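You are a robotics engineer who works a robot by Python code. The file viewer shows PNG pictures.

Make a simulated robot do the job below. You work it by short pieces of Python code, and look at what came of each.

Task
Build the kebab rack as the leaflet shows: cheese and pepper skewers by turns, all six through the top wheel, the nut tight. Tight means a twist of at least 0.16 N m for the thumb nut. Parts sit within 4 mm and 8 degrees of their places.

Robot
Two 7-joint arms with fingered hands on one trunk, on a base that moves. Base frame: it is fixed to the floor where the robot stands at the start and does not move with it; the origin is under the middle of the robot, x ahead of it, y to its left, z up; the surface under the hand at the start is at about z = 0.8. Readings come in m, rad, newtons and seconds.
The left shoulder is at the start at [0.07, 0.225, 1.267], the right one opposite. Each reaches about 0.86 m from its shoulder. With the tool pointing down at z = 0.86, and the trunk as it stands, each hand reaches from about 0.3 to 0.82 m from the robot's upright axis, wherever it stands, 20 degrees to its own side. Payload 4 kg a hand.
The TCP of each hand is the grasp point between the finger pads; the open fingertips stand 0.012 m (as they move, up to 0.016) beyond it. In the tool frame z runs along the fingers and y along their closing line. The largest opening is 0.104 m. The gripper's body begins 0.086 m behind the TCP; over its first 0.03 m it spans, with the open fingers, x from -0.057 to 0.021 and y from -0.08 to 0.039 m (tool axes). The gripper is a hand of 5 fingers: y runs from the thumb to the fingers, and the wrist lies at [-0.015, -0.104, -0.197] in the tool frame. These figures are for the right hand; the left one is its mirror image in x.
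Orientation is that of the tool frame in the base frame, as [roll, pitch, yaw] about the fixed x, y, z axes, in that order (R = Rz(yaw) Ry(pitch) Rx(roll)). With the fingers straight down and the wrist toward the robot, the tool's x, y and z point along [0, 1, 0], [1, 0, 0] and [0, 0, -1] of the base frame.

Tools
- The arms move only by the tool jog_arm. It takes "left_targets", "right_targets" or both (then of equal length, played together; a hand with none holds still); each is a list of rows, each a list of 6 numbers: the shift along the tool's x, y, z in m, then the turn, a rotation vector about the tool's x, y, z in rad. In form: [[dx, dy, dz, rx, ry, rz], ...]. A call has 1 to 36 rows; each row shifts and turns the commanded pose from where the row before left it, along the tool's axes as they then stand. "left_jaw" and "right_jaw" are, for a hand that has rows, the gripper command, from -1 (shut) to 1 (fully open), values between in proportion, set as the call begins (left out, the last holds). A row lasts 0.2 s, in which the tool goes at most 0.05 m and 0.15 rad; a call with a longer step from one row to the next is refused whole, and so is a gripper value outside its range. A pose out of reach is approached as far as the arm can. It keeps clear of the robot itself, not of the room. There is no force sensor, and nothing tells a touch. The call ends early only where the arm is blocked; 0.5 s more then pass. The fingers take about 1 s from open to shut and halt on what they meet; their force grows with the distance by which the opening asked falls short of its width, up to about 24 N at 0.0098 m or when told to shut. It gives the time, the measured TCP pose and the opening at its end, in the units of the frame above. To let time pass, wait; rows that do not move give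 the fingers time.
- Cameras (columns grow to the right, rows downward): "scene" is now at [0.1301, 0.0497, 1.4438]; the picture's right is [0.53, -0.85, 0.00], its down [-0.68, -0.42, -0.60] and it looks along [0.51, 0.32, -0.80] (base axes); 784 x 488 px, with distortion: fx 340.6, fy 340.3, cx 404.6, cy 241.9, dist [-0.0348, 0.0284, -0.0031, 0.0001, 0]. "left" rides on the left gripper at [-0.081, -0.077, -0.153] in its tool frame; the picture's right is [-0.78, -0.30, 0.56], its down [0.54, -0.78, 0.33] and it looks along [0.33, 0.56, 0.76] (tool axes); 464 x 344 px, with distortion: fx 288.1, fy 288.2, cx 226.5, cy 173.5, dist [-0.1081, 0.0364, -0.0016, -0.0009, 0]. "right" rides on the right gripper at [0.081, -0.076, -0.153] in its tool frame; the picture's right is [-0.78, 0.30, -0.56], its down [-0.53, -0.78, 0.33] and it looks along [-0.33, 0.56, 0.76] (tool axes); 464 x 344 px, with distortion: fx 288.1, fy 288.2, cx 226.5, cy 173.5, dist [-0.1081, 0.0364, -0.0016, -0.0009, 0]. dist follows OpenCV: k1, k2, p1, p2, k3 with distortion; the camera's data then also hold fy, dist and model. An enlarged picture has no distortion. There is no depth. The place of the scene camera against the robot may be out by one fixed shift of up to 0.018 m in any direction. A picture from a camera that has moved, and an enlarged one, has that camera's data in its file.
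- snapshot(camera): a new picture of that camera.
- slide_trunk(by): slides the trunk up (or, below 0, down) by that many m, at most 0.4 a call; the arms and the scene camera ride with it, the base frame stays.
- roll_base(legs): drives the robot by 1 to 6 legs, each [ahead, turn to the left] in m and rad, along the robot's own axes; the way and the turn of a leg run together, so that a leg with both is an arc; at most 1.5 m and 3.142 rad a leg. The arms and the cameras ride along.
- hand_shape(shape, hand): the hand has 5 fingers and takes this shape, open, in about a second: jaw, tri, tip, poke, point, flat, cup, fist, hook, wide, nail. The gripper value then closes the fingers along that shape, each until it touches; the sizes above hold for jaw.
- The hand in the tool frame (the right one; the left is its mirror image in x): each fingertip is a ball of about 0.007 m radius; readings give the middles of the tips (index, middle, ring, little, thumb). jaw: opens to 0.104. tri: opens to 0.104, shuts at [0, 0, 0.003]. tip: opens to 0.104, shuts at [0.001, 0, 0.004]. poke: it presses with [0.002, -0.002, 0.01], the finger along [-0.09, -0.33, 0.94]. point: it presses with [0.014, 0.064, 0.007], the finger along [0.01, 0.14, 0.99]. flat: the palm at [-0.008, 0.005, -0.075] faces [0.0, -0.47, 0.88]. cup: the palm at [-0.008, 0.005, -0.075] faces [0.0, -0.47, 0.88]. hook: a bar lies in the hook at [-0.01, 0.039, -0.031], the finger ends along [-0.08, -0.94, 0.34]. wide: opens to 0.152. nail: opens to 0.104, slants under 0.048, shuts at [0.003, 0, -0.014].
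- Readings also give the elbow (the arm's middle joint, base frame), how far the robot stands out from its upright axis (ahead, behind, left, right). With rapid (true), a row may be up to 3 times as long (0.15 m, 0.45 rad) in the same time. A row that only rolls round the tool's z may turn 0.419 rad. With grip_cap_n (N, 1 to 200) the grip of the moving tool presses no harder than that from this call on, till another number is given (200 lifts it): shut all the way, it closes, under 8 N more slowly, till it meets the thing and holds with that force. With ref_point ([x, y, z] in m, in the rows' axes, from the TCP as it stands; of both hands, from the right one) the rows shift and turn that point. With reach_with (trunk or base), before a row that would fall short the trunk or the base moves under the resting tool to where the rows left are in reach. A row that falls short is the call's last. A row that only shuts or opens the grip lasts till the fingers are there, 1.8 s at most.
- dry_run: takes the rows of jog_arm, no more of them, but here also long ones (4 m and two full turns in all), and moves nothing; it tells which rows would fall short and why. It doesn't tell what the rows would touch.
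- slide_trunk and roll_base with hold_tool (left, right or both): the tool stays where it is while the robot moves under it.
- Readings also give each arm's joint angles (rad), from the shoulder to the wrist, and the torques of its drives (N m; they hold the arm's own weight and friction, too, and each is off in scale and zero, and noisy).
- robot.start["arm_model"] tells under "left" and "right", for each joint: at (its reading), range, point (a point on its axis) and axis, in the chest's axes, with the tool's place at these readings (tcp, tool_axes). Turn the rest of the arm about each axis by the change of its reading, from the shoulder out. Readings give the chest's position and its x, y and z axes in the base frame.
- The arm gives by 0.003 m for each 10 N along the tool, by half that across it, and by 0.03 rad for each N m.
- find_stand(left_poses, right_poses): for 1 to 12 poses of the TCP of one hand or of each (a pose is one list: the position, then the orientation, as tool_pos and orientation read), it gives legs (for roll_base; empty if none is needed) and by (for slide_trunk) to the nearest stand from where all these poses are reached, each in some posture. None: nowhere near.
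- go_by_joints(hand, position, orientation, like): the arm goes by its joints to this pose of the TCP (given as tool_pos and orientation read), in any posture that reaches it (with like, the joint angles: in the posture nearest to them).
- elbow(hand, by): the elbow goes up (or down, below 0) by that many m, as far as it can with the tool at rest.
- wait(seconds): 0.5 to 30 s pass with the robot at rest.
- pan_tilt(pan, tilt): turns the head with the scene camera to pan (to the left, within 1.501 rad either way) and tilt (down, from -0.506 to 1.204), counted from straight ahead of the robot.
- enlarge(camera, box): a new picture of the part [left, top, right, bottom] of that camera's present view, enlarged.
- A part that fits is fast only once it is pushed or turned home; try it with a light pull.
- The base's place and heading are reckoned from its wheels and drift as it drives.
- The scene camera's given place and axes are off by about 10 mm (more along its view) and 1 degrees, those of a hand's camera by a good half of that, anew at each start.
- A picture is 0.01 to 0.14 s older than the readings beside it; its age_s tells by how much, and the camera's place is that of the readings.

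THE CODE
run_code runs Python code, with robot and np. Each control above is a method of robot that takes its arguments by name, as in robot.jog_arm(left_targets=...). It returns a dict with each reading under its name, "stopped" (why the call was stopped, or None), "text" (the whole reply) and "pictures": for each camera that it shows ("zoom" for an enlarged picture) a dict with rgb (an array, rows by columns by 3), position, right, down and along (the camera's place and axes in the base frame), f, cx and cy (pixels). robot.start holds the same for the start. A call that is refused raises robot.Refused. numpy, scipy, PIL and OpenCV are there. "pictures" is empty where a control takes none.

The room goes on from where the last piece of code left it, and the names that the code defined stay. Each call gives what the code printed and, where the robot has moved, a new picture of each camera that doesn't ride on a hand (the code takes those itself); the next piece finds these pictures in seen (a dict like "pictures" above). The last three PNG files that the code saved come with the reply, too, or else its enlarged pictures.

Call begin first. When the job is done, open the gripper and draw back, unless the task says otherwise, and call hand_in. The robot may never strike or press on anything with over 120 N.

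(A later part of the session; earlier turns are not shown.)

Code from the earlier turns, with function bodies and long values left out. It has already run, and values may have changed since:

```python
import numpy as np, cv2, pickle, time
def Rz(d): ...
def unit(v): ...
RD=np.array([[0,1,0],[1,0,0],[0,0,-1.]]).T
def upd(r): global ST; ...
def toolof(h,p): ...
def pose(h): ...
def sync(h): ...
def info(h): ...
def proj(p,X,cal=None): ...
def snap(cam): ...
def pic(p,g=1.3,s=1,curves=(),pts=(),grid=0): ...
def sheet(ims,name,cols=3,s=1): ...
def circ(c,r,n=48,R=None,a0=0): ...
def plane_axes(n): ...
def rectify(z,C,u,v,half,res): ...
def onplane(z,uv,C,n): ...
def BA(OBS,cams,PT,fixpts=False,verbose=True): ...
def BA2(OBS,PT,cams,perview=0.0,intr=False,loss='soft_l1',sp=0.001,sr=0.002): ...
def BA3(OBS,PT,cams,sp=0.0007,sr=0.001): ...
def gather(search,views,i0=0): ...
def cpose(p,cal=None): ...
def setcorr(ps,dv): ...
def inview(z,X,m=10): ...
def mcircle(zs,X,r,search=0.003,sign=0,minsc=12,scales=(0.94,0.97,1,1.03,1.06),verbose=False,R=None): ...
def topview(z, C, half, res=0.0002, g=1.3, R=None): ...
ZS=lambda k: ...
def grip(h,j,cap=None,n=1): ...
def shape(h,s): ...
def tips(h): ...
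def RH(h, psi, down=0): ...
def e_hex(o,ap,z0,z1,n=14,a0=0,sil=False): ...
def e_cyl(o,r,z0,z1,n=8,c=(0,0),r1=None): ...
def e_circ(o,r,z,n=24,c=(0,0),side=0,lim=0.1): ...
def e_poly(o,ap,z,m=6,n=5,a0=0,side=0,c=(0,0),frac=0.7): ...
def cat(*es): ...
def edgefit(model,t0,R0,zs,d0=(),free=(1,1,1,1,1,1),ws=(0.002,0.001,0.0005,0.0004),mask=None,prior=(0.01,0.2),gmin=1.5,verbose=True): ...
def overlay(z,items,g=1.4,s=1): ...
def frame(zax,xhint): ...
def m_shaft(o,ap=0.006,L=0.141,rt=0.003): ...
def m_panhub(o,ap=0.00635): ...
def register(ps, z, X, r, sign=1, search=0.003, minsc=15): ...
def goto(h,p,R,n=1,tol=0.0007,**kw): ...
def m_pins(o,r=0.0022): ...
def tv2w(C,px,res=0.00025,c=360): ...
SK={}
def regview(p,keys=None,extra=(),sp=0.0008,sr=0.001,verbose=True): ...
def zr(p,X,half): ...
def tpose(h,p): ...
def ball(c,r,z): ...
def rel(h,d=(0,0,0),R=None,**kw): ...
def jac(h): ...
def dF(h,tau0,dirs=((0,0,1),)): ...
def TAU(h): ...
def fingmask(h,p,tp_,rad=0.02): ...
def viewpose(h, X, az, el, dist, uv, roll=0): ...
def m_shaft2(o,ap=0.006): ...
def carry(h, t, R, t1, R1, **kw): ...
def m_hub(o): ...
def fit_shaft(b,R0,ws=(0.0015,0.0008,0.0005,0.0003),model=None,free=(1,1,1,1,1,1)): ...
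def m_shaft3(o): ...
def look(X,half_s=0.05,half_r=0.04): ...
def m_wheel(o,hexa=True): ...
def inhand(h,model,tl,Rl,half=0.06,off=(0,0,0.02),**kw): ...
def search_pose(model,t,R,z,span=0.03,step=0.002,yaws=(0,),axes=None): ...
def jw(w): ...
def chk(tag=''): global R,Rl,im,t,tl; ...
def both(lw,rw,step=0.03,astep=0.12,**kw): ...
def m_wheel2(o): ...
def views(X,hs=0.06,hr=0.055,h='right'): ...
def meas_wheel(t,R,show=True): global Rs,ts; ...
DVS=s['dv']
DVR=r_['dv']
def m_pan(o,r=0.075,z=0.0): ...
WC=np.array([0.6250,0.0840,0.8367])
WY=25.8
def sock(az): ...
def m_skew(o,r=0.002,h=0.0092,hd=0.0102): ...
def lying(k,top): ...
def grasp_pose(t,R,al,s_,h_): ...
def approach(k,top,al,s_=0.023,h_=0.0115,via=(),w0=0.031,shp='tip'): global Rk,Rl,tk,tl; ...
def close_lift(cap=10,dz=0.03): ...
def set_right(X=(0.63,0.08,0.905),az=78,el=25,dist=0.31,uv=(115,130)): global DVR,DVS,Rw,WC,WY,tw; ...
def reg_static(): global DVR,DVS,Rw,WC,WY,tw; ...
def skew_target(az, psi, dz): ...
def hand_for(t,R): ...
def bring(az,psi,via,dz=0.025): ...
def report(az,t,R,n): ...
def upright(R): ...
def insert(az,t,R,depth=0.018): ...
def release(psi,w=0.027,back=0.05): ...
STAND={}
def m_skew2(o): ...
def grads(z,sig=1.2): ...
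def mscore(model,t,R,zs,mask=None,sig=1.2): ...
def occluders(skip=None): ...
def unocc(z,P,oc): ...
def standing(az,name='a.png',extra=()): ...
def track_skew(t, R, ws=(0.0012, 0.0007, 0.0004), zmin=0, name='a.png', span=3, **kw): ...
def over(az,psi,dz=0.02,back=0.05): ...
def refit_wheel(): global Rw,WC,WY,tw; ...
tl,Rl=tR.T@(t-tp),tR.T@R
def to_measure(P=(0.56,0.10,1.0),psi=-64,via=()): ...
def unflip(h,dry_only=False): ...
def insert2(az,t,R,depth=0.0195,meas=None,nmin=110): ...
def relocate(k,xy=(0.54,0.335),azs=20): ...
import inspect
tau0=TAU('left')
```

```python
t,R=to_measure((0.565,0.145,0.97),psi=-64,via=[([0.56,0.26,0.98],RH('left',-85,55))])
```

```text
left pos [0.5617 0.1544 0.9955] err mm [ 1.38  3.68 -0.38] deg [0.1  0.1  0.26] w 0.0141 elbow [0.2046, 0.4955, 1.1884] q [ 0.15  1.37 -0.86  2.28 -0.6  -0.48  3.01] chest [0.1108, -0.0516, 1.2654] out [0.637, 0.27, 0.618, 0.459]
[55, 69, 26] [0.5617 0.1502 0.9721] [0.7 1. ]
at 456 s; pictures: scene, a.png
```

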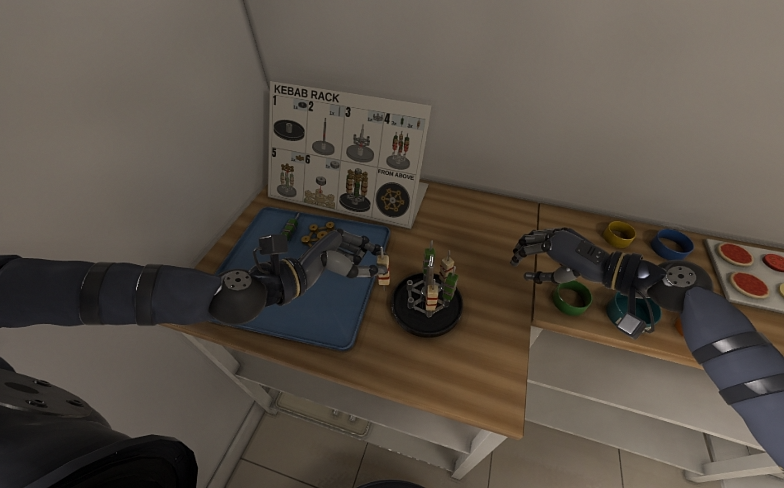

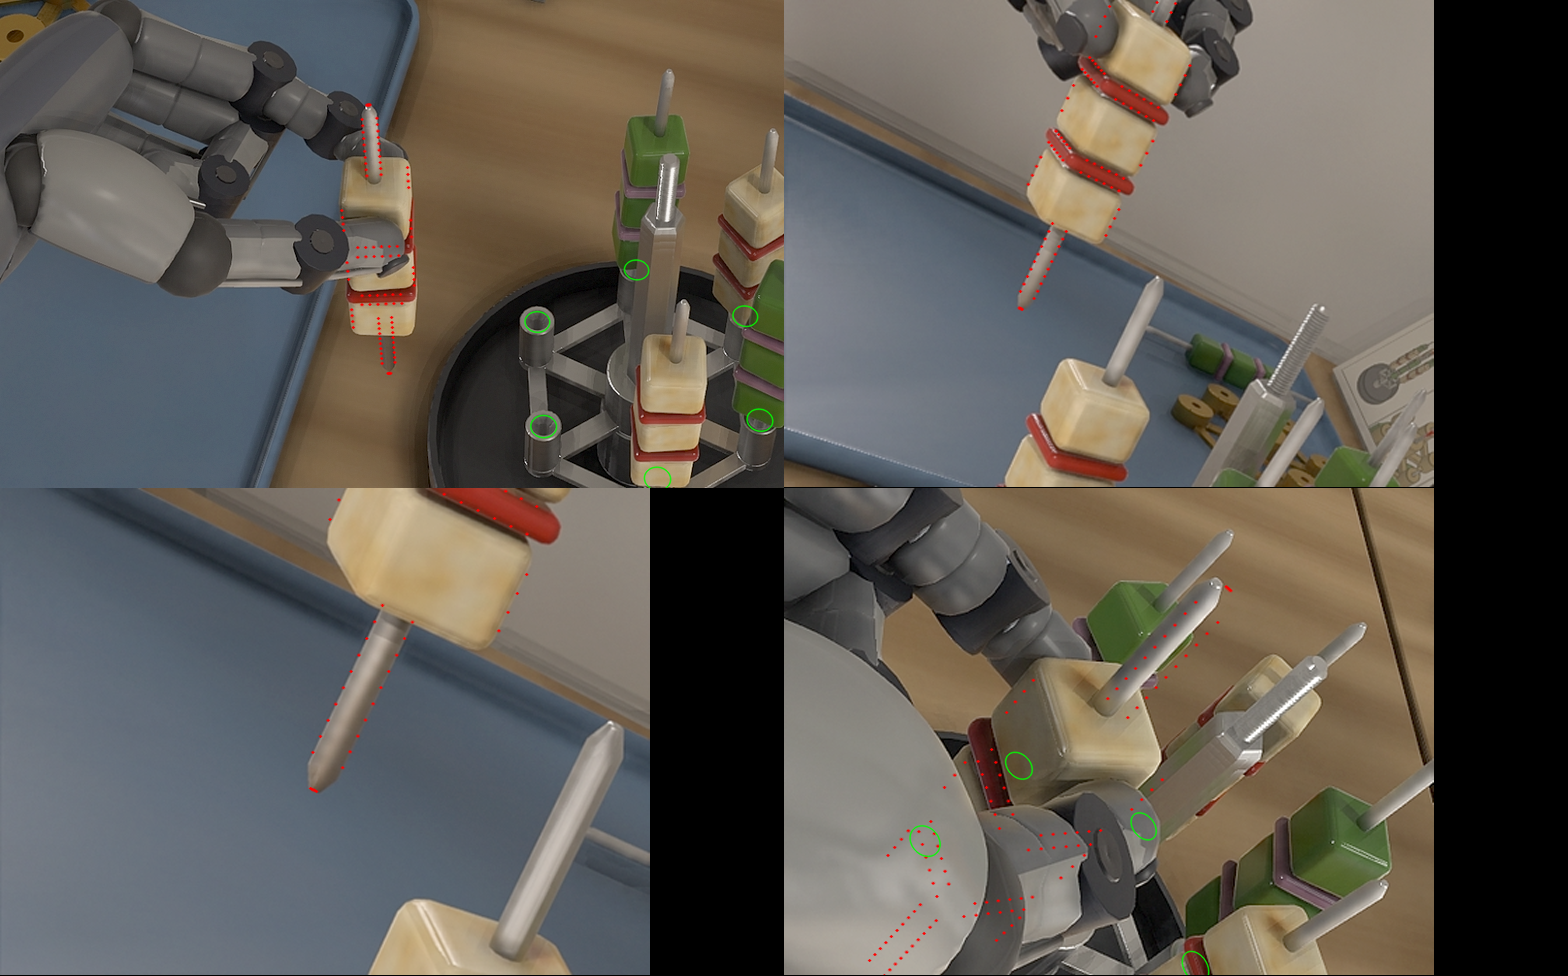

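```python
ims=refit_wheel()
s,r_,za,zb=views(sock(WY+60),0.05,0.05);print(r_['position'])
for azv in range(40,150,5):
    cam=sock(WY+60)-0.24*np.array([np.cos(np.radians(azv))*np.cos(np.radians(25)),np.sin(np.radians(azv))*np.cos(np.radians(25)),-np.sin(np.radians(25))])
    d=unit((sock(WY+60)-cam)[:2]);n_=np.array([-d[1],d[0]])
    print(azv,[round(float((o-sock(WY+60)[:2])@n_*1000)) for o in [WC[:2]]+[sock(k)[:2] for k in STAND]])
sheet(ims+[pic(zb)],'a.png',2)
```

```text
wheel 71 [0.6248 0.0841 0.8367] 25.94
[ 0.5714 -0.1956  1.0367]
40 [-30, -60, -71, -40, -20]
45 [-28, -55, -69, -41, -14]
50 [-25, -49, -66, -42, -8]
55 [-22, -43, -64, -42, -1]
60 [-18, -37, -60, -42, 5]
65 [-15, -30, -56, -41, 11]
70 [-12, -23, -52, -41, 18]
75 [-8, -16, -48, -40, 24]
80 [-4, -9, -43, -38, 30]
85 [-1, -1, -37, -37, 35]
90 [3, 6, -32, -35, 41]
95 [7, 13, -26, -33, 46]
100 [10, 20, -20, -30, 51]
105 [14, 27, -14, -28, 55]
110 [17, 34, -8, -25, 59]
115 [20, 41, -1, -22, 62]
120 [24, 47, 5, -18, 65]
125 [26, 53, 11, -15, 68]
130 [29, 58, 18, -12, 70]
135 [32, 63, 24, -8, 71]
140 [34, 68, 30, -4, 72]
145 [36, 72, 35, -1, 73]
at 456 s; pictures: a.png
```

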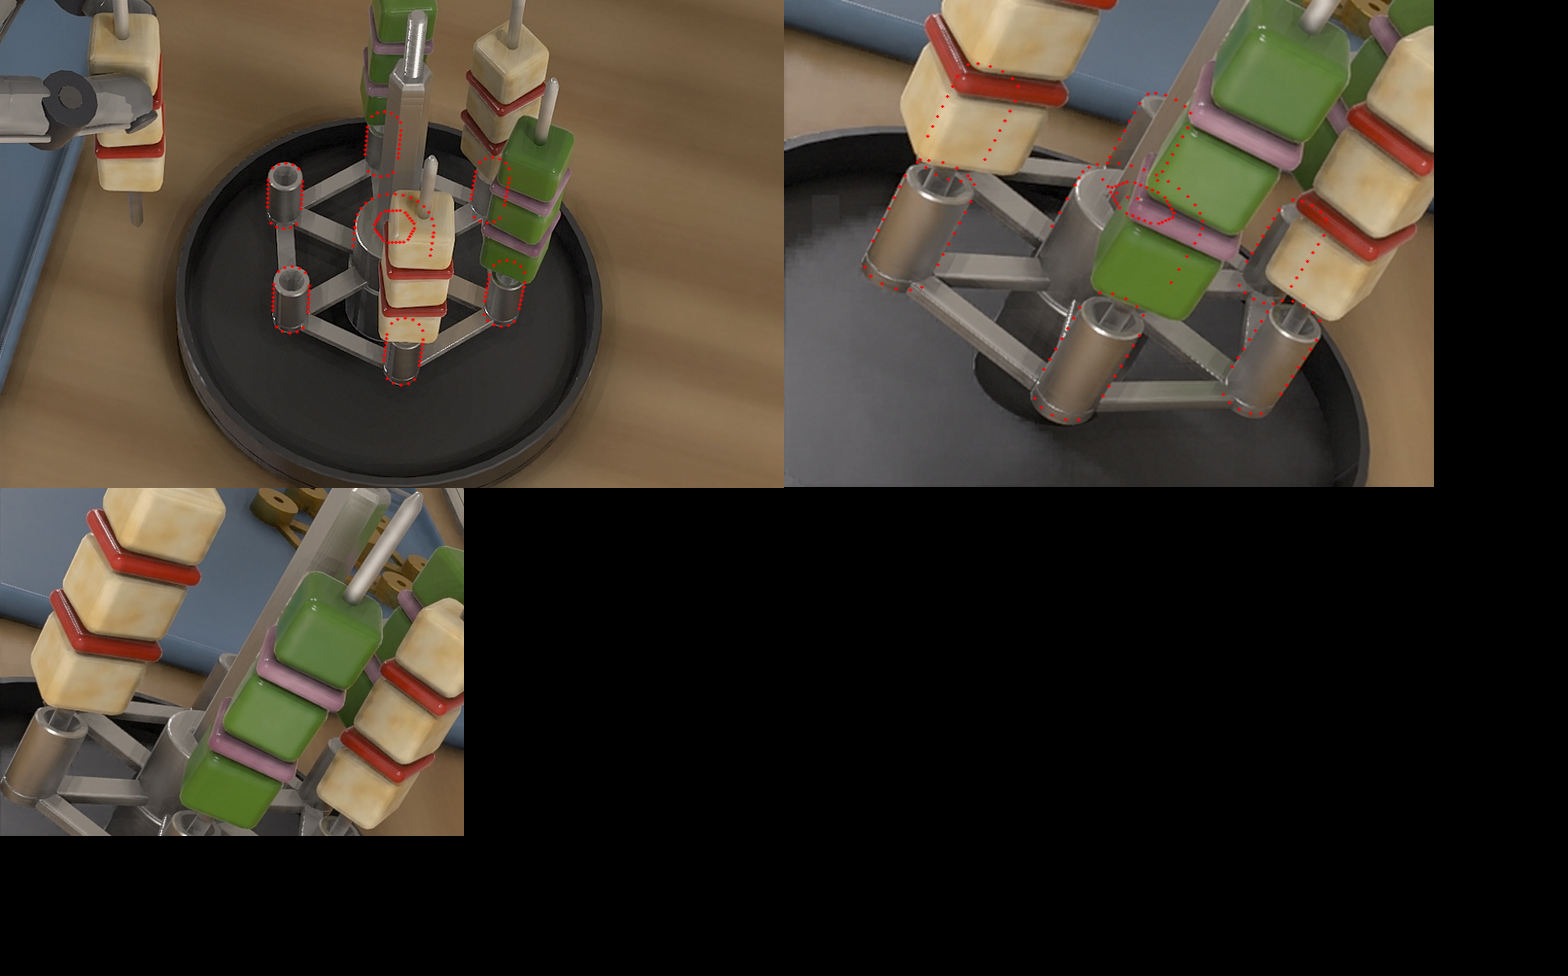

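```python
set_right(X=(0.63,0.08,0.905),az=66,el=25,dist=0.31);info('right')
reg_static();print(DVR,DVS)
ims=refit_wheel();sheet(ims+[pic(snap('right'),s=1.4)],'a.png',2)
```

```text
right pos [ 0.6543 -0.0803  0.9475] err mm [ 0.67  1.52 -0.66] deg [-0.11 -0.3  -0.32] w 0.0209 elbow [0.3495, -0.4733, 1.0595] q [ 0.64  0.69 -0.95  1.71  1.58 -0.46 -0.68] chest [0.1107, -0.0513, 1.2654] out [0.601, 0.27, 0.619, 0.502]
reg scene ['tb0'] [ 0.04 -0.15 -0.07 -0.2   0.02 -0.14] cost 0.1
reg right ['tb0', 'tb5'] [-0.11 -0.16 -0.16  0.09 -0.03 -0.05] cost 0.6
edgefit [('scene', 150, 86, 0.18), ('right', 151, 79, 0.19)]
wheel [0.6251 0.0842 0.8367] 25.9702537452791
[-0.0001 -0.0002 -0.0002  0.0001 -0.     -0.    ] [ 0.     -0.0002 -0.0001 -0.0002  0.     -0.0001]
wheel 69 [0.6251 0.0842 0.8367] 26.01
at 457 s; pictures: scene, a.png
```

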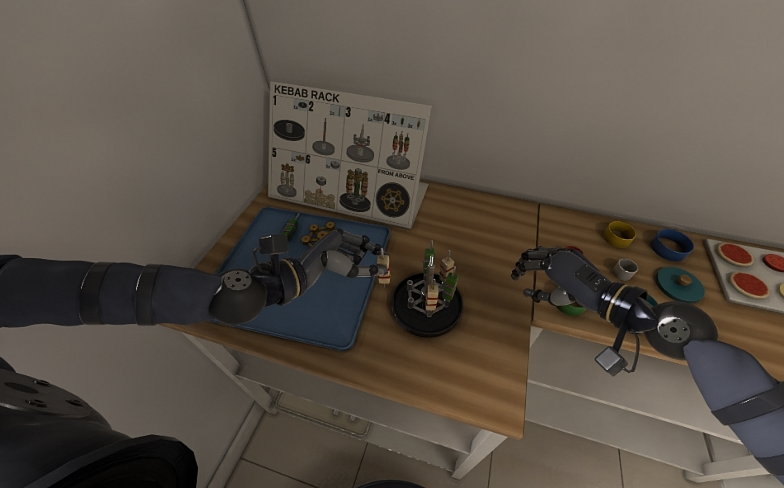

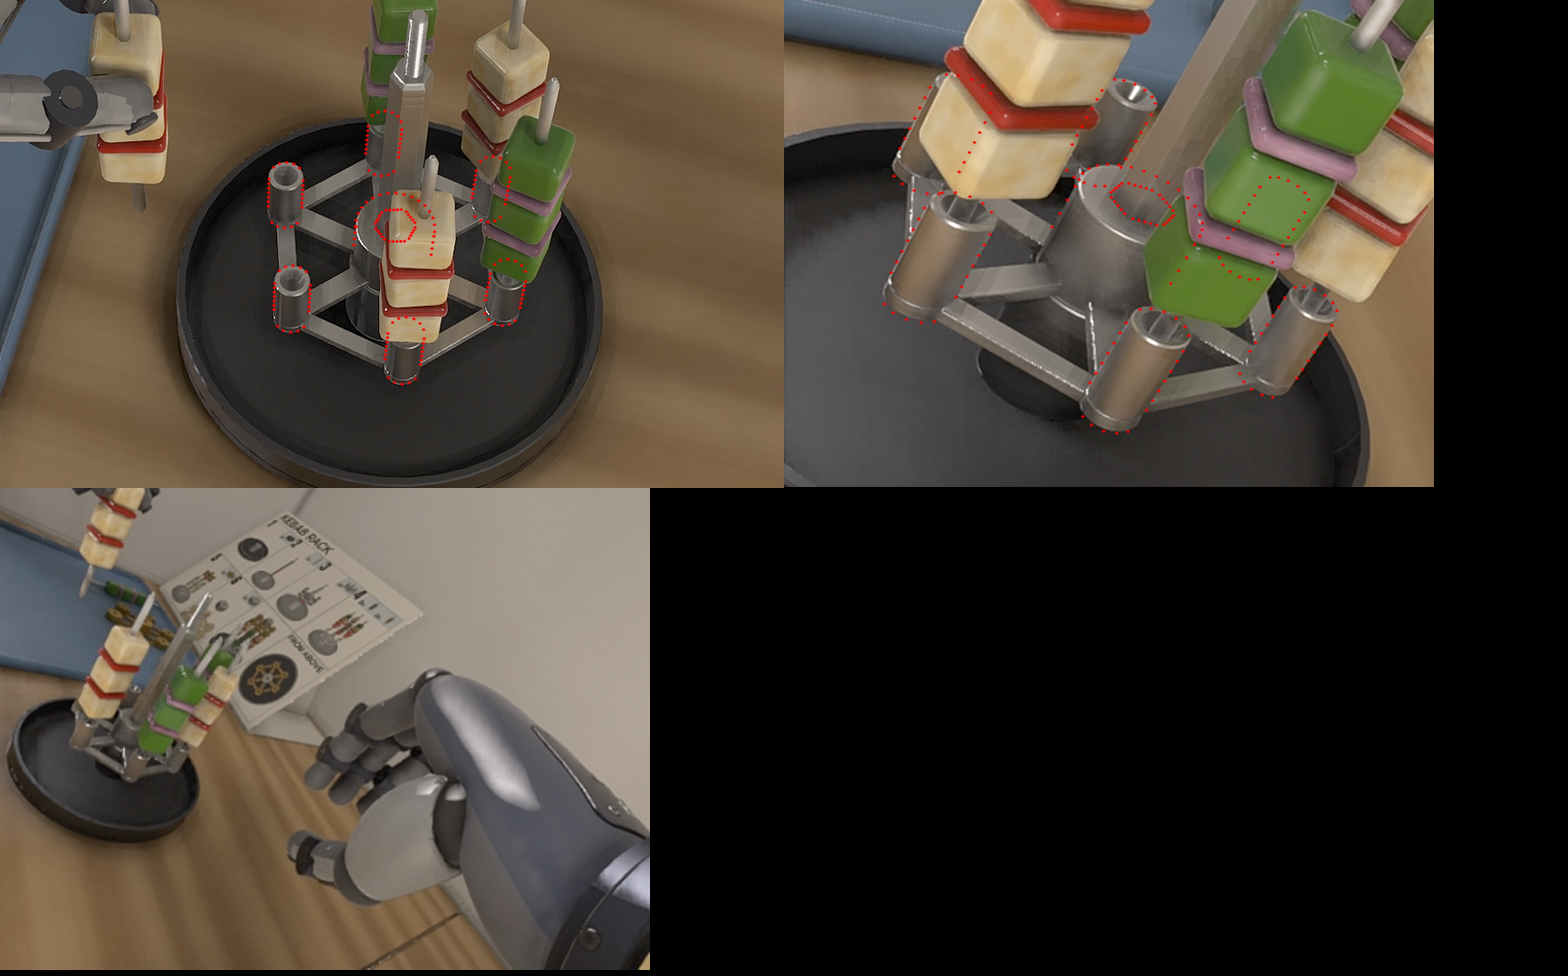

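```python
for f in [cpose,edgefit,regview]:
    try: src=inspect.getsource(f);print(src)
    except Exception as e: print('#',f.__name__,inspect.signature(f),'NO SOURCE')
r_=snap('right');setcorr([r_],np.zeros(6));o0,R0=cpose(r_)
for i in range(6):
    d=np.zeros(6);d[i]=0.001;setcorr([r_],d);o1,R1=cpose(r_);print(i,((o1-o0)*1000).round(2),np.round((R1-R0)*1000,1).ravel())
```

```text
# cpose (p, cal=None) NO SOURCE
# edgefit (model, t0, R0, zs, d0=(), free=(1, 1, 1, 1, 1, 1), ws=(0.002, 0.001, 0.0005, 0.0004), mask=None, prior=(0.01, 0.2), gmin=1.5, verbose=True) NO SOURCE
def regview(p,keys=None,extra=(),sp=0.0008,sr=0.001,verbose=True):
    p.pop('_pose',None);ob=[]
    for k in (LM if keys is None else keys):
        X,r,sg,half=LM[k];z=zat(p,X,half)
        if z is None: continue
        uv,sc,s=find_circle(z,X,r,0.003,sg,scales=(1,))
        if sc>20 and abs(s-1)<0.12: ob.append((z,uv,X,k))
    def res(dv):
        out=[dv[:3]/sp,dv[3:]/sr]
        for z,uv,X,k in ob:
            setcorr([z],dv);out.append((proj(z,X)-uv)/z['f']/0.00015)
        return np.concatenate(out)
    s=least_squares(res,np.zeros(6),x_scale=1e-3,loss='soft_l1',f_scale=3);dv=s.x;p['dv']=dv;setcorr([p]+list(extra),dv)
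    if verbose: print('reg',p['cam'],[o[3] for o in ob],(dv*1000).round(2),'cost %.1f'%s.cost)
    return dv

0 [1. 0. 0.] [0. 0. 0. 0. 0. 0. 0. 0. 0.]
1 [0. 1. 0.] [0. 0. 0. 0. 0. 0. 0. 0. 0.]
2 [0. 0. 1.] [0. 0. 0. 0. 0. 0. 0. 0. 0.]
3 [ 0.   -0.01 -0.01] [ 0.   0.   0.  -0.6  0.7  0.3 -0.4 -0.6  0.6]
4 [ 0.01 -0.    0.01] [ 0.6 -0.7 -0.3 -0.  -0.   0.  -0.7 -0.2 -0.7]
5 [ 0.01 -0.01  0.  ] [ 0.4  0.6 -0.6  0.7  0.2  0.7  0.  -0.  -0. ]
at 457 s; pictures: none, as the robot has not moved
```

```python
def reg_wheel(show=True):
    global DVR,DVS
    oc=[o for o in occluders() if o[2]>0.86 or o[1]==0.0078];m=lambda z,P,Pl:unocc(z,P,oc)&((Pl[:,2]<0.023)|(np.hypot(Pl[:,0],Pl[:,1])>0.02))
    s,r_,za,zb=views(WC+[0,0,0.012],0.05,0.05);ims=[]
    for z,dv,s_ in ((za,DVS,1),(zb,DVR,1.4)):
        o=cpose(z)[0];sd=unit(np.cross(WC-o,[0,0,1]));ud=unit(np.cross(sd,WC-o));g=np.arange(-3,3.1,0.5)*0.001
        b=max(((mscore(m_wheel2,WC+sd*a+ud*c,Rz(WY-30),[z],m),a,c) for a in g for c in g))
        t,R,_=edgefit(m_wheel2,WC+sd*b[1]+ud*b[2],Rz(WY-30),[z],ws=(0.001,0.0006,0.0004),free=(1,1,1,0,0,0),mask=m,verbose=False,prior=(0.001,0.01))
        dv[:3]-=t-WC;setcorr([z],dv);print(z['cam'],FITN,((t-WC)*1000).round(2));ims.append(overlay(z,[(m_wheel2,WC,Rz(WY-30))],s=s_))
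    return ims
WC=np.array([0.6248,0.0841,0.8367]);WY=25.95
ims=reg_wheel();sheet(ims,'b.png',2)
AZ=WY+60;PSI=WY-120
t,R=over(AZ,PSI)
```

```text
scene 60 [-1.26 -0.35  2.22]
right 42 [0.68 0.65 0.05]
left pos [0.6283 0.1266 0.9677] err mm [-1.13 -2.88  0.59] deg [ 0.08  0.13 -0.15] w 0.0133 elbow [0.2871, 0.4638, 1.1525] q [ 0.71  1.13 -1.2   1.72 -0.44  0.33  2.75] chest [0.1106, -0.0504, 1.266] out [0.601, 0.27, 0.588, 0.501]
[57, 17, 7, 13] tip-socket mm [ 2.3 -4.  19.2] lean deg [0.5 1.3]
at 460 s; pictures: scene, b.png, a.png
```

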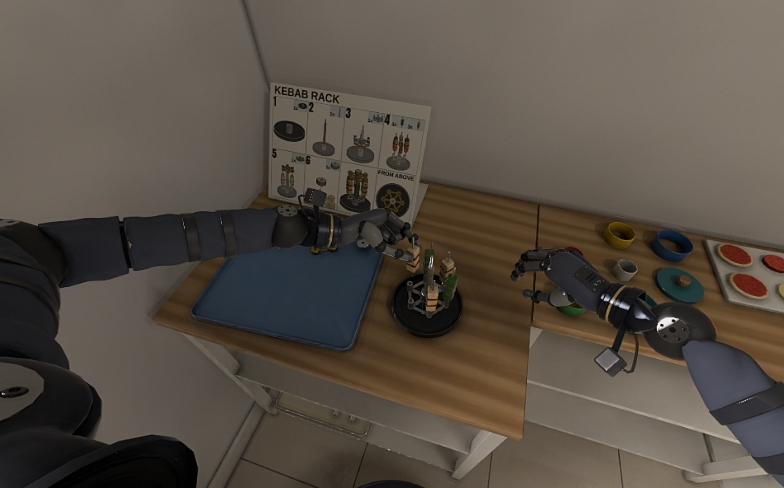

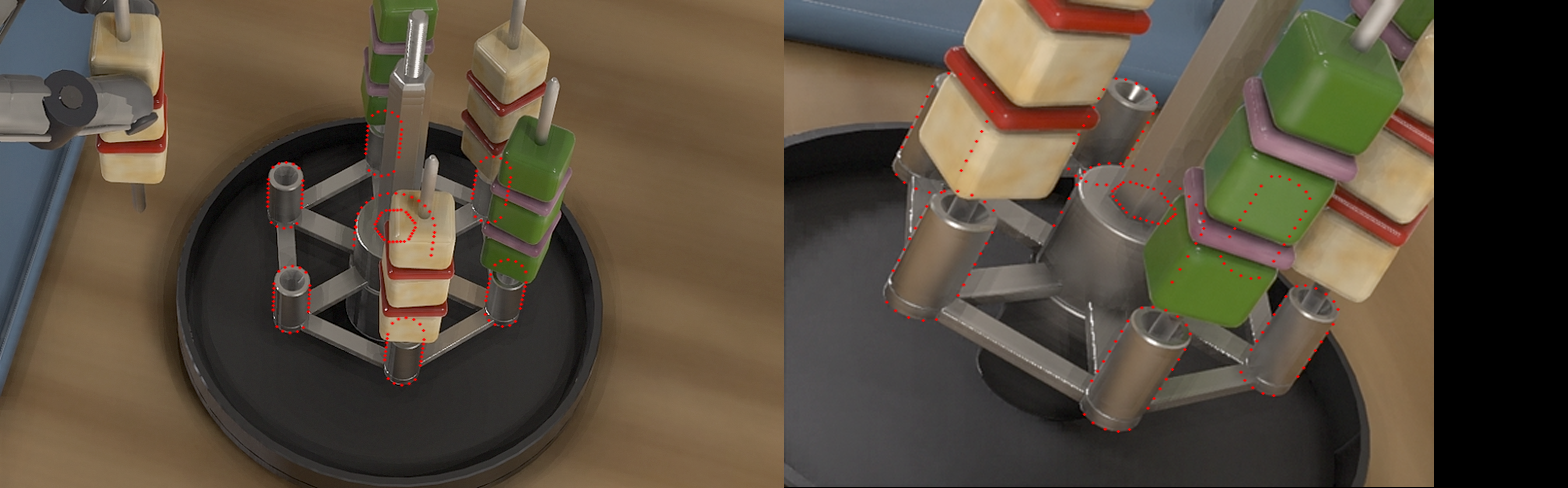

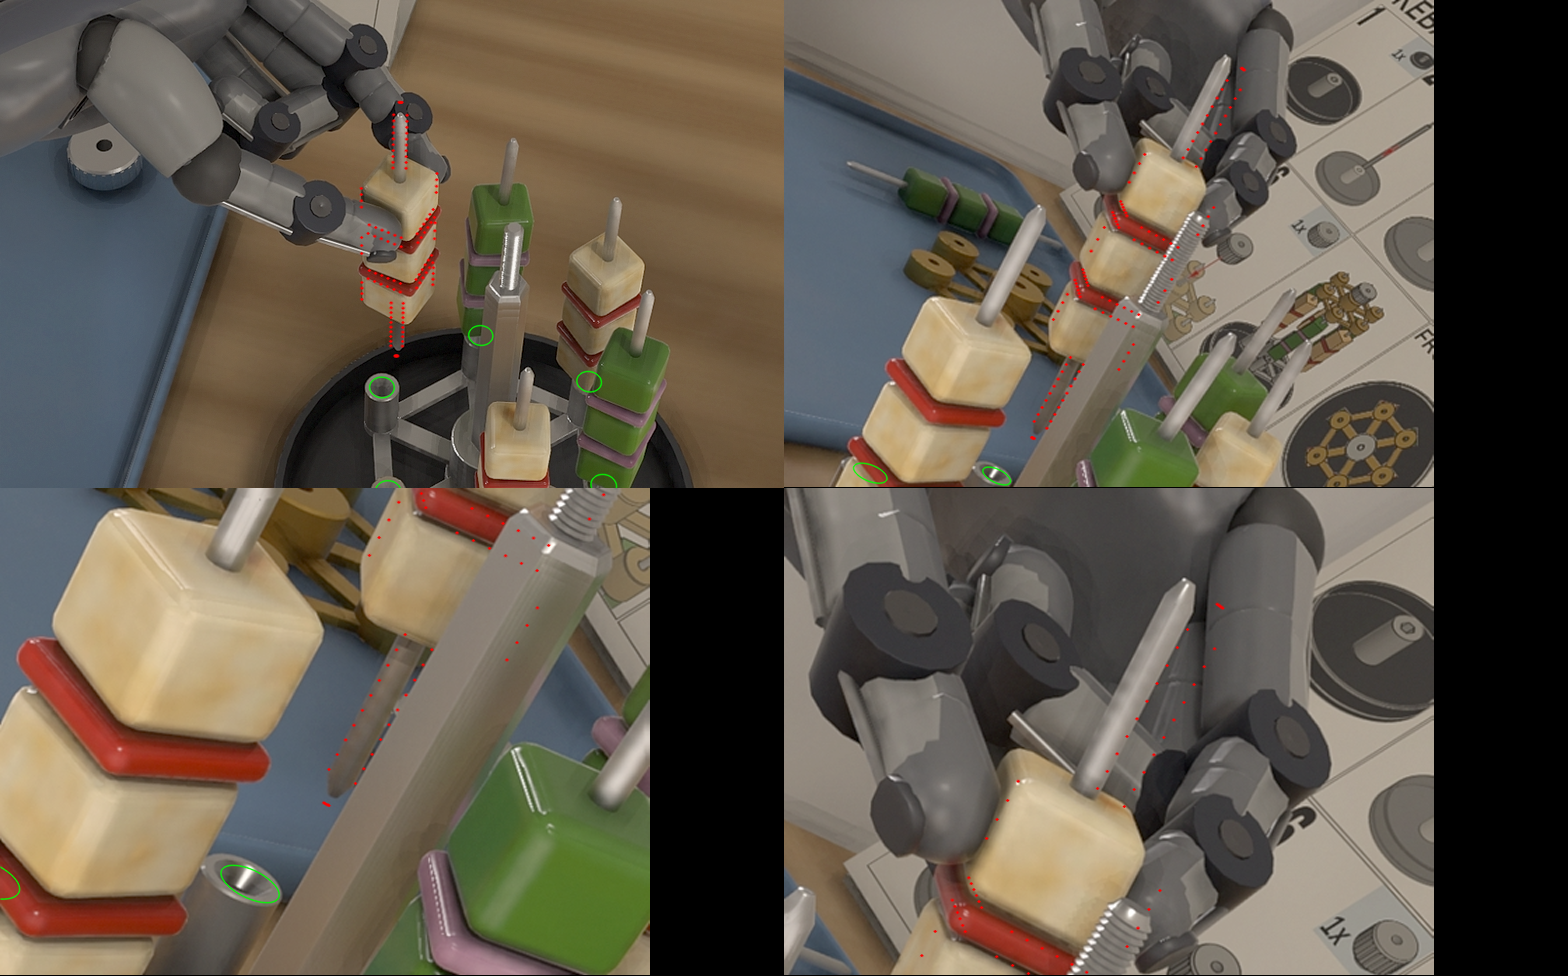

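```python
def meas3(t,R,name='a.png',span=3,aspan=5,skip=None):
    global tl,Rl
    l_=snap('left');tp,tR=toolof('left',l_)
    s,r_,za,zb=views(t,0.07,0.065);zc=zr(r_,t-R[:,2]*0.055,0.025);zd=zr(r_,t+R[:,2]*0.04,0.028)
    oc=occluders(skip);m=lambda z,P,Pl:(P[:,2]>0.862)&unocc(z,P,oc)
    zs=[z for z in (za,zb,zc,zd) if z is not None]
    o=cpose(zb)[0];sd=unit(np.cross(t-o,[0,0,1]));fd=np.cross([0,0,1],sd);vs=unit(t-cpose(za)[0]);vr=unit(t-o)
    def mk(top,bot): return (top+bot)/2,frame(top-bot,R[:,0])
    top,bot=t+R[:,2]*0.063,t-R[:,2]*0.063
    for it in range(2):
        sp=(span if it==0 else 1);g=np.arange(-sp,sp+.01,0.75 if it==0 else 0.5)*0.001;g2=np.arange(-(aspan+1 if it==0 else 1),(aspan+1 if it==0 else 1)+.01,0.75 if it==0 else 0.5)*0.001
        b=max(((mscore(m_skew2,*mk(top+sd*a+[0,0,dz],bot+sd*c+[0,0,dz]),[zb],m,1.5),a,c,dz) for a in g2 for c in g2 for dz in g[::2]));top=top+sd*b[1]+[0,0,b[3]];bot=bot+sd*b[2]+[0,0,b[3]]
        b=max(((mscore(m_skew2,*mk(top+vr*a,bot+vr*c),[za],m,1.5),a,c) for a in g2 for c in g2));top=top+vr*b[1];bot=bot+vr*b[2]
    t,R=mk(top,bot)
    t,R,_=edgefit(m_skew2,t,R,zs,ws=(0.001,0.0006,0.0004),verbose=False,mask=m,free=(1,1,1,1,1,0));n=[int((np.abs(r)<0.15).sum()) for r in FITR]
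    tl,Rl=tR.T@(t-tp),tR.T@R
    sk=[circ(sock(a),0.0043) for a in WY+60*np.arange(6)];ims=[]
    for z,s_ in ((za,1),(zb,1.4),(zc,1.4),(zd,1.4)):
        if z is None: continue
        a=overlay(z,[(m_skew2,t,R)],s=s_)
        for c in sk:
            q=proj(z,c)
            if np.abs(q).max()<5000: cv2.polylines(a,[np.round(((q+0.5)*s_-0.5)*16).astype(np.int32)],False,(0,255,0),1,cv2.LINE_AA,4)
        ims.append(a)
    sheet(ims,name,2);return t,R,n
print(frame([0,0,1],[1,0,0]))
t,R,n=meas3(t,R);report(AZ,t,R,n)
```

```text
[[1. 0. 0.]
 [0. 1. 0.]
 [0. 0. 1.]]
[42, 51, 19, 33] tip-socket mm [ 2.1 -4.6 21.1] lean deg [-2.1  0.5]
at 460 s; pictures: a.png
```

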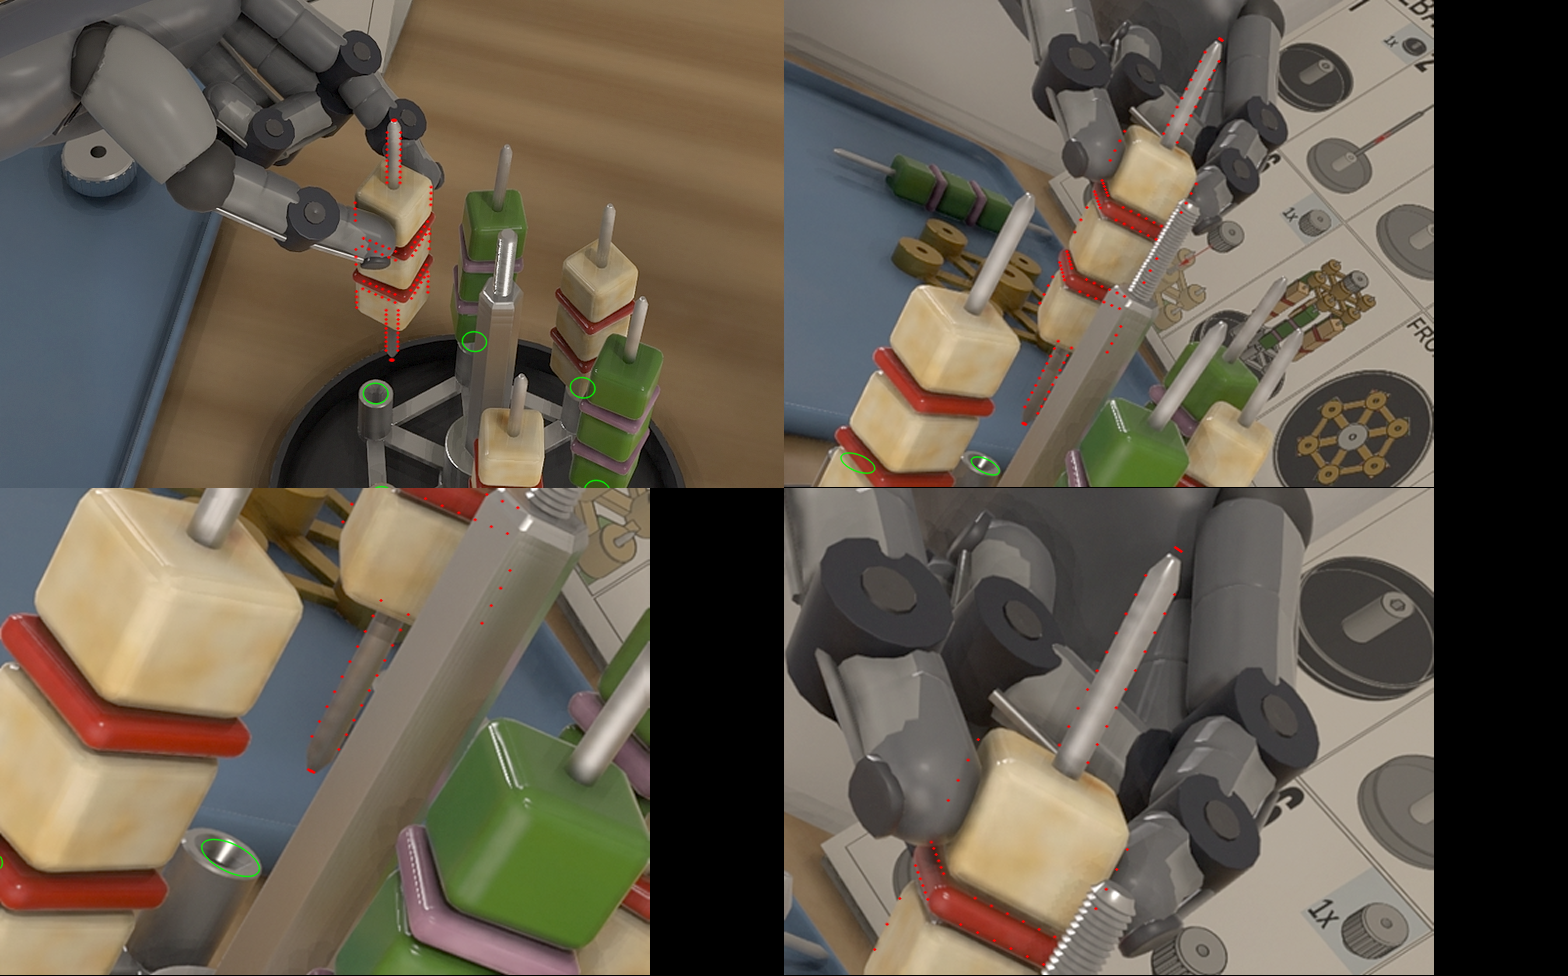

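```python
t1=sock(AZ)+[0,0,0.063+0.007];R1=upright(R);sync('left');carry('left',t,R,t1,R1,step=0.006,check=False)
ims=reg_wheel();sheet(ims,'b.png',2)
t,R,n=meas3(t1,R1,aspan=3);report(AZ,t,R,n);print(np.degrees(np.arctan2(R[1,0],R[0,0])),AZ)
```

```text
scene 63 [-0.1  -0.08 -0.02]
right 43 [-0.88  0.97 -0.65]
[65, 44, 19, 36] tip-socket mm [-3.7  0.8  6.7] lean deg [ 3.8 -0.1]
85.85525850356889 85.95
at 461 s; pictures: scene, b.png, a.png
```

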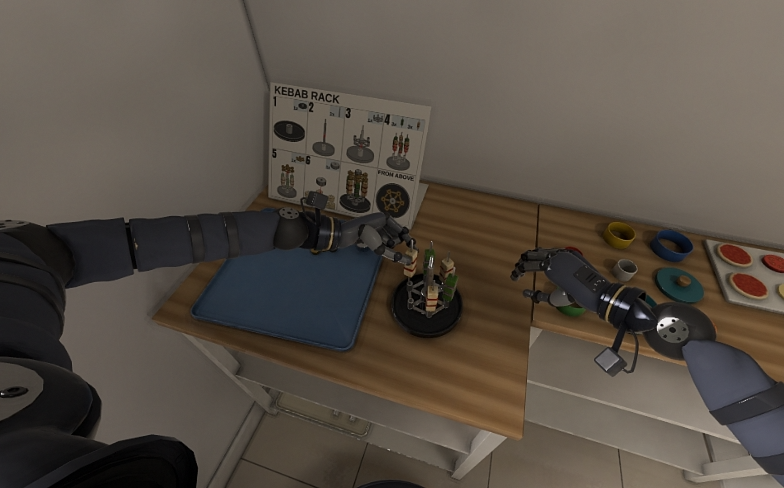

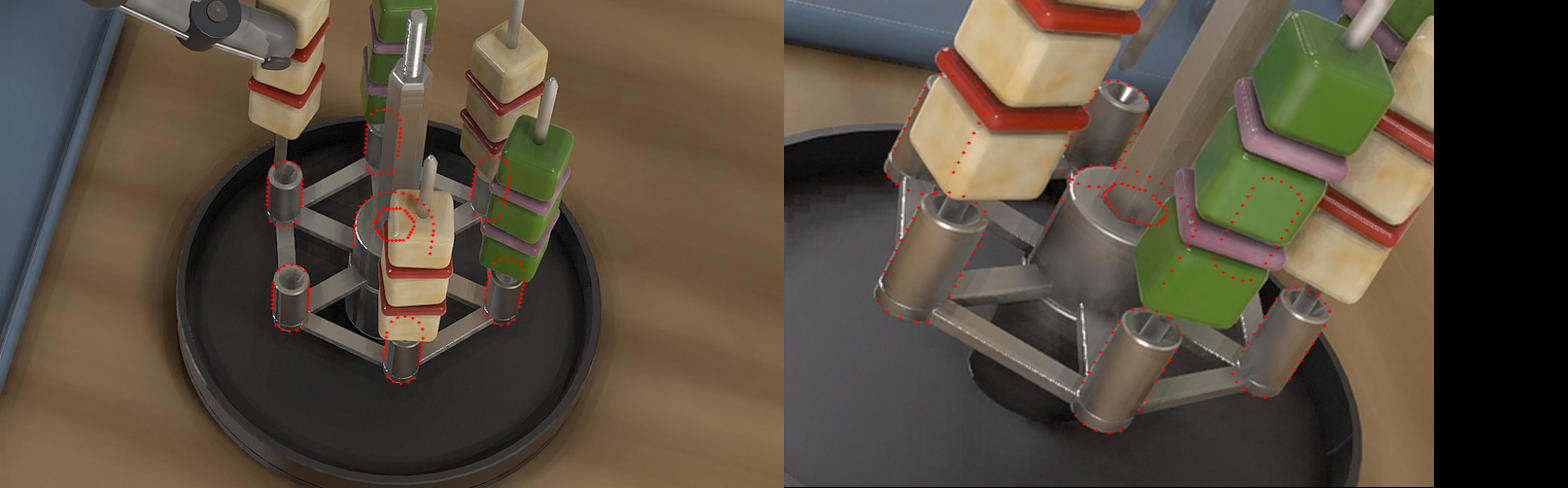

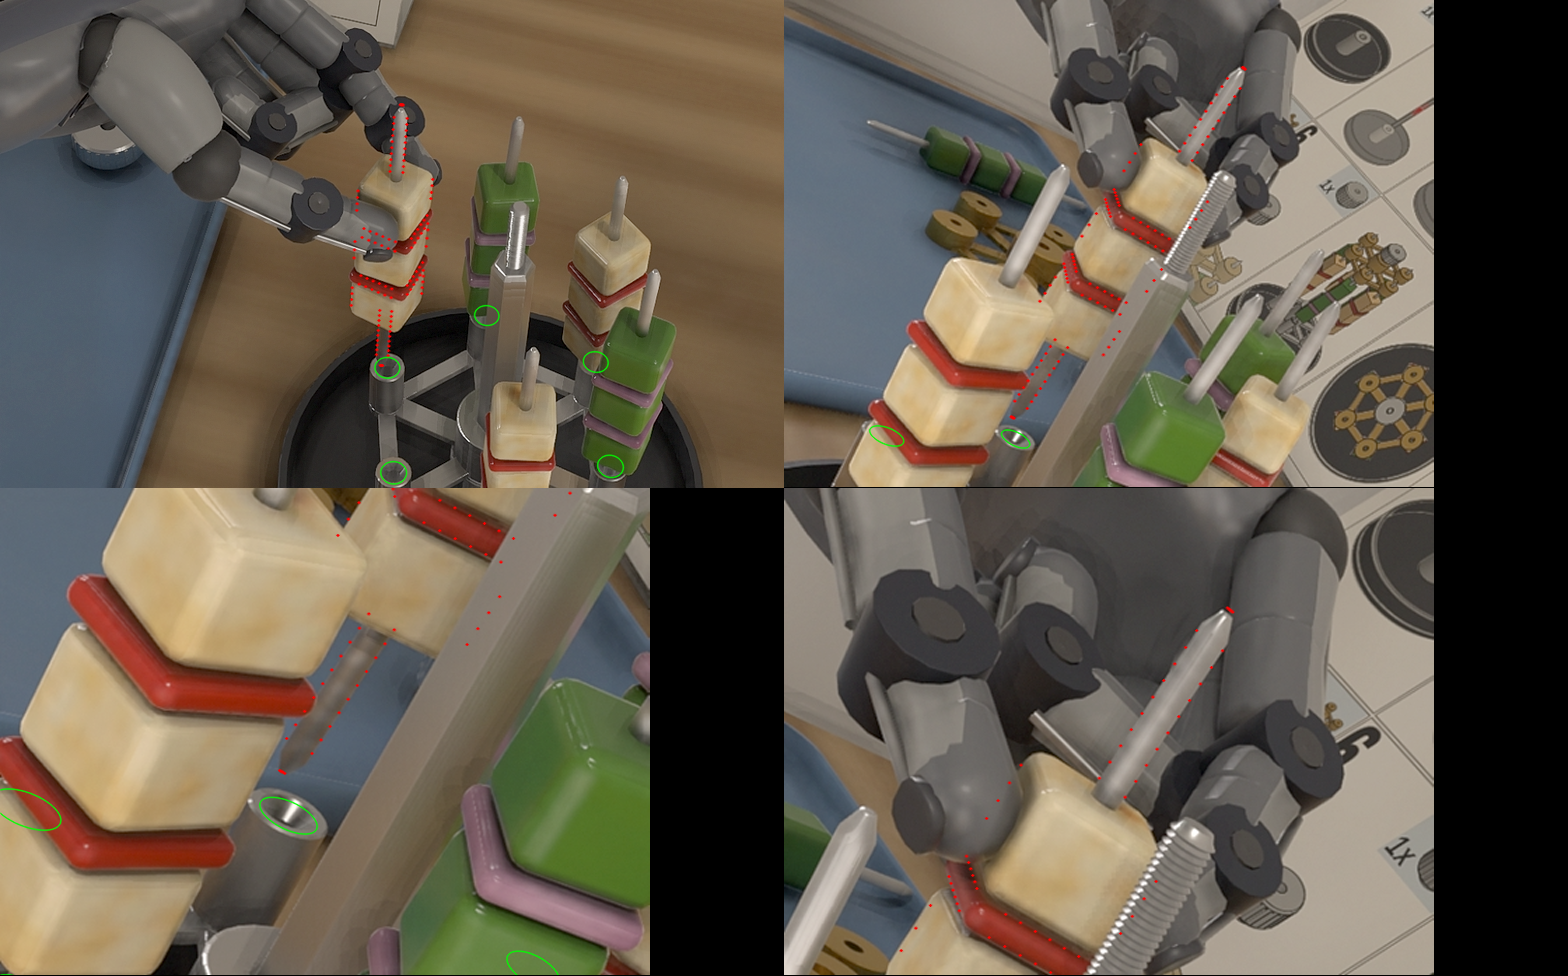

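```python
print(ST['left_width'],(tips('left')[[0,4]]*1000).round(1).tolist(),'in skewer',((Rl.T@(tips('left')[[0,4]]-tl).T).T*1000).round(1).tolist())
R1=frame(unit(R[:,2]*0.3+np.array([0,0,0.7])),R[:,0]);t1=sock(AZ)+[0,0,0.006]+R1[:,2]*0.063;carry('left',t,R,t1,R1,step=0.003,astep=0.02,check=False)
t,R,n=meas3(t1,R1,aspan=4);report(AZ,t,R,n);info('left')
print(ST['left_width'],(tips('left')[[0,4]]*1000).round(1).tolist(),'in skewer',((Rl.T@(tips('left')[[0,4]]-tl).T).T*1000).round(1).tolist())
```

```text
0.0124 [[-0.5, 14.3, 4.1], [-1.2, -15.0, 3.1]] in skewer [[-0.1, -14.6, 21.9], [0.5, 14.7, 21.5]]
[59, 47, 18, 33] tip-socket mm [-0.6  0.6  6.4] lean deg [ 1.3 -0.2]
left pos [0.6303 0.1292 0.9526] err mm [ 1.45 -0.52 -0.58] deg [ 0.02 -0.32  0.14] w 0.0125 elbow [0.2833, 0.4622, 1.1415] q [ 0.66  1.11 -1.16  1.68 -0.42  0.34  2.69] chest [0.1105, -0.0507, 1.266] out [0.601, 0.27, 0.585, 0.501]
0.0125 [[-0.5, 14.3, 4.1], [-1.2, -15.0, 3.1]] in skewer [[-0.8, -15.4, 22.0], [-0.3, 13.9, 21.6]]
at 462 s; pictures: scene, a.png
```

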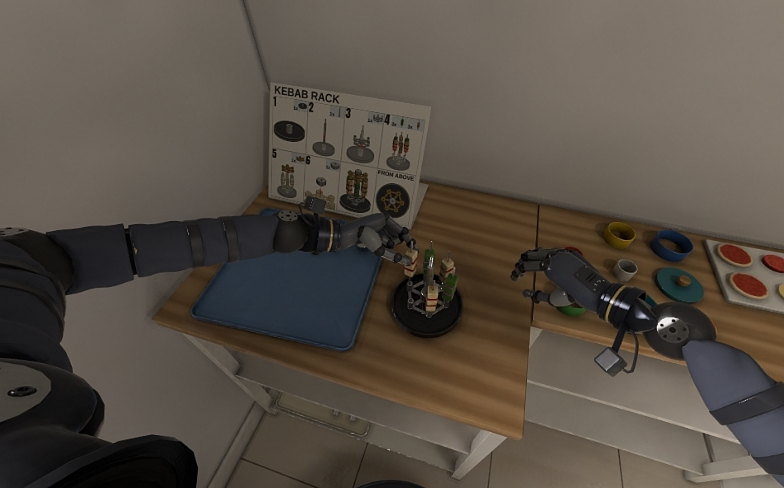

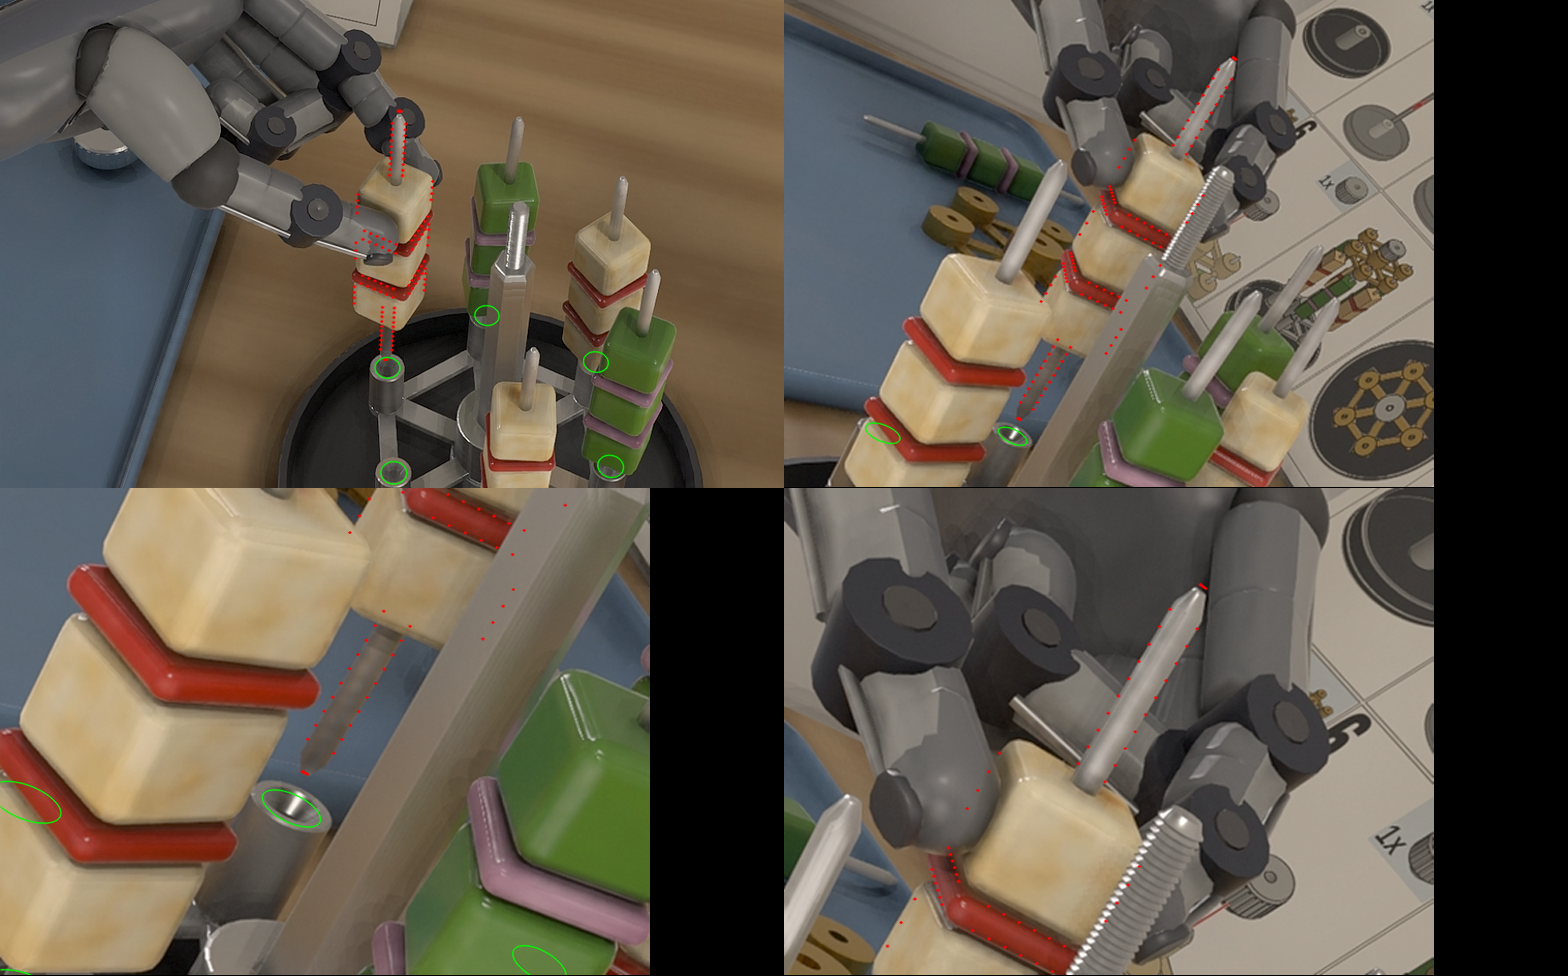

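```python
t,R=insert2(AZ,t,R,meas=lambda t,R:meas3(t,R,span=1.5,aspan=2))
```

```text
[60, 38, 23, 27] tip-socket mm [ 0.2 -0.2  1.5] lean deg [ 0.9 -0.3]
f -0.0 [55, 30, 14, 34] tip-socket mm [2.3 0.4 0.1] lean deg [-0.3 -0.4]
f 0.2 [60, 39, 18, 33] tip-socket mm [ 1.9  0.  -2.6] lean deg [-0.5 -0.5]
f 0.1 [62, 39, 16, 35] tip-socket mm [ 0.8  0.2 -4.8] lean deg [-0.1 -0. ]
f -0.3 [52, 36, 15, 34] tip-socket mm [ 0.6  0.3 -9.4] lean deg [ 0.1 -0. ]
f -0.2 [54, 27, 8, 29] tip-socket mm [  0.5   0.1 -13. ] lean deg [-0.2  0.1]
f -0.0 [54, 33, 10, 31] tip-socket mm [  1.    0.2 -17.2] lean deg [-0.2 -0.4]
f 0.2 [52, 32, 9, 33] tip-socket mm [  1.3   0.6 -19.8] lean deg [-1.1 -0.8]
at 466 s; pictures: scene, a.png
```

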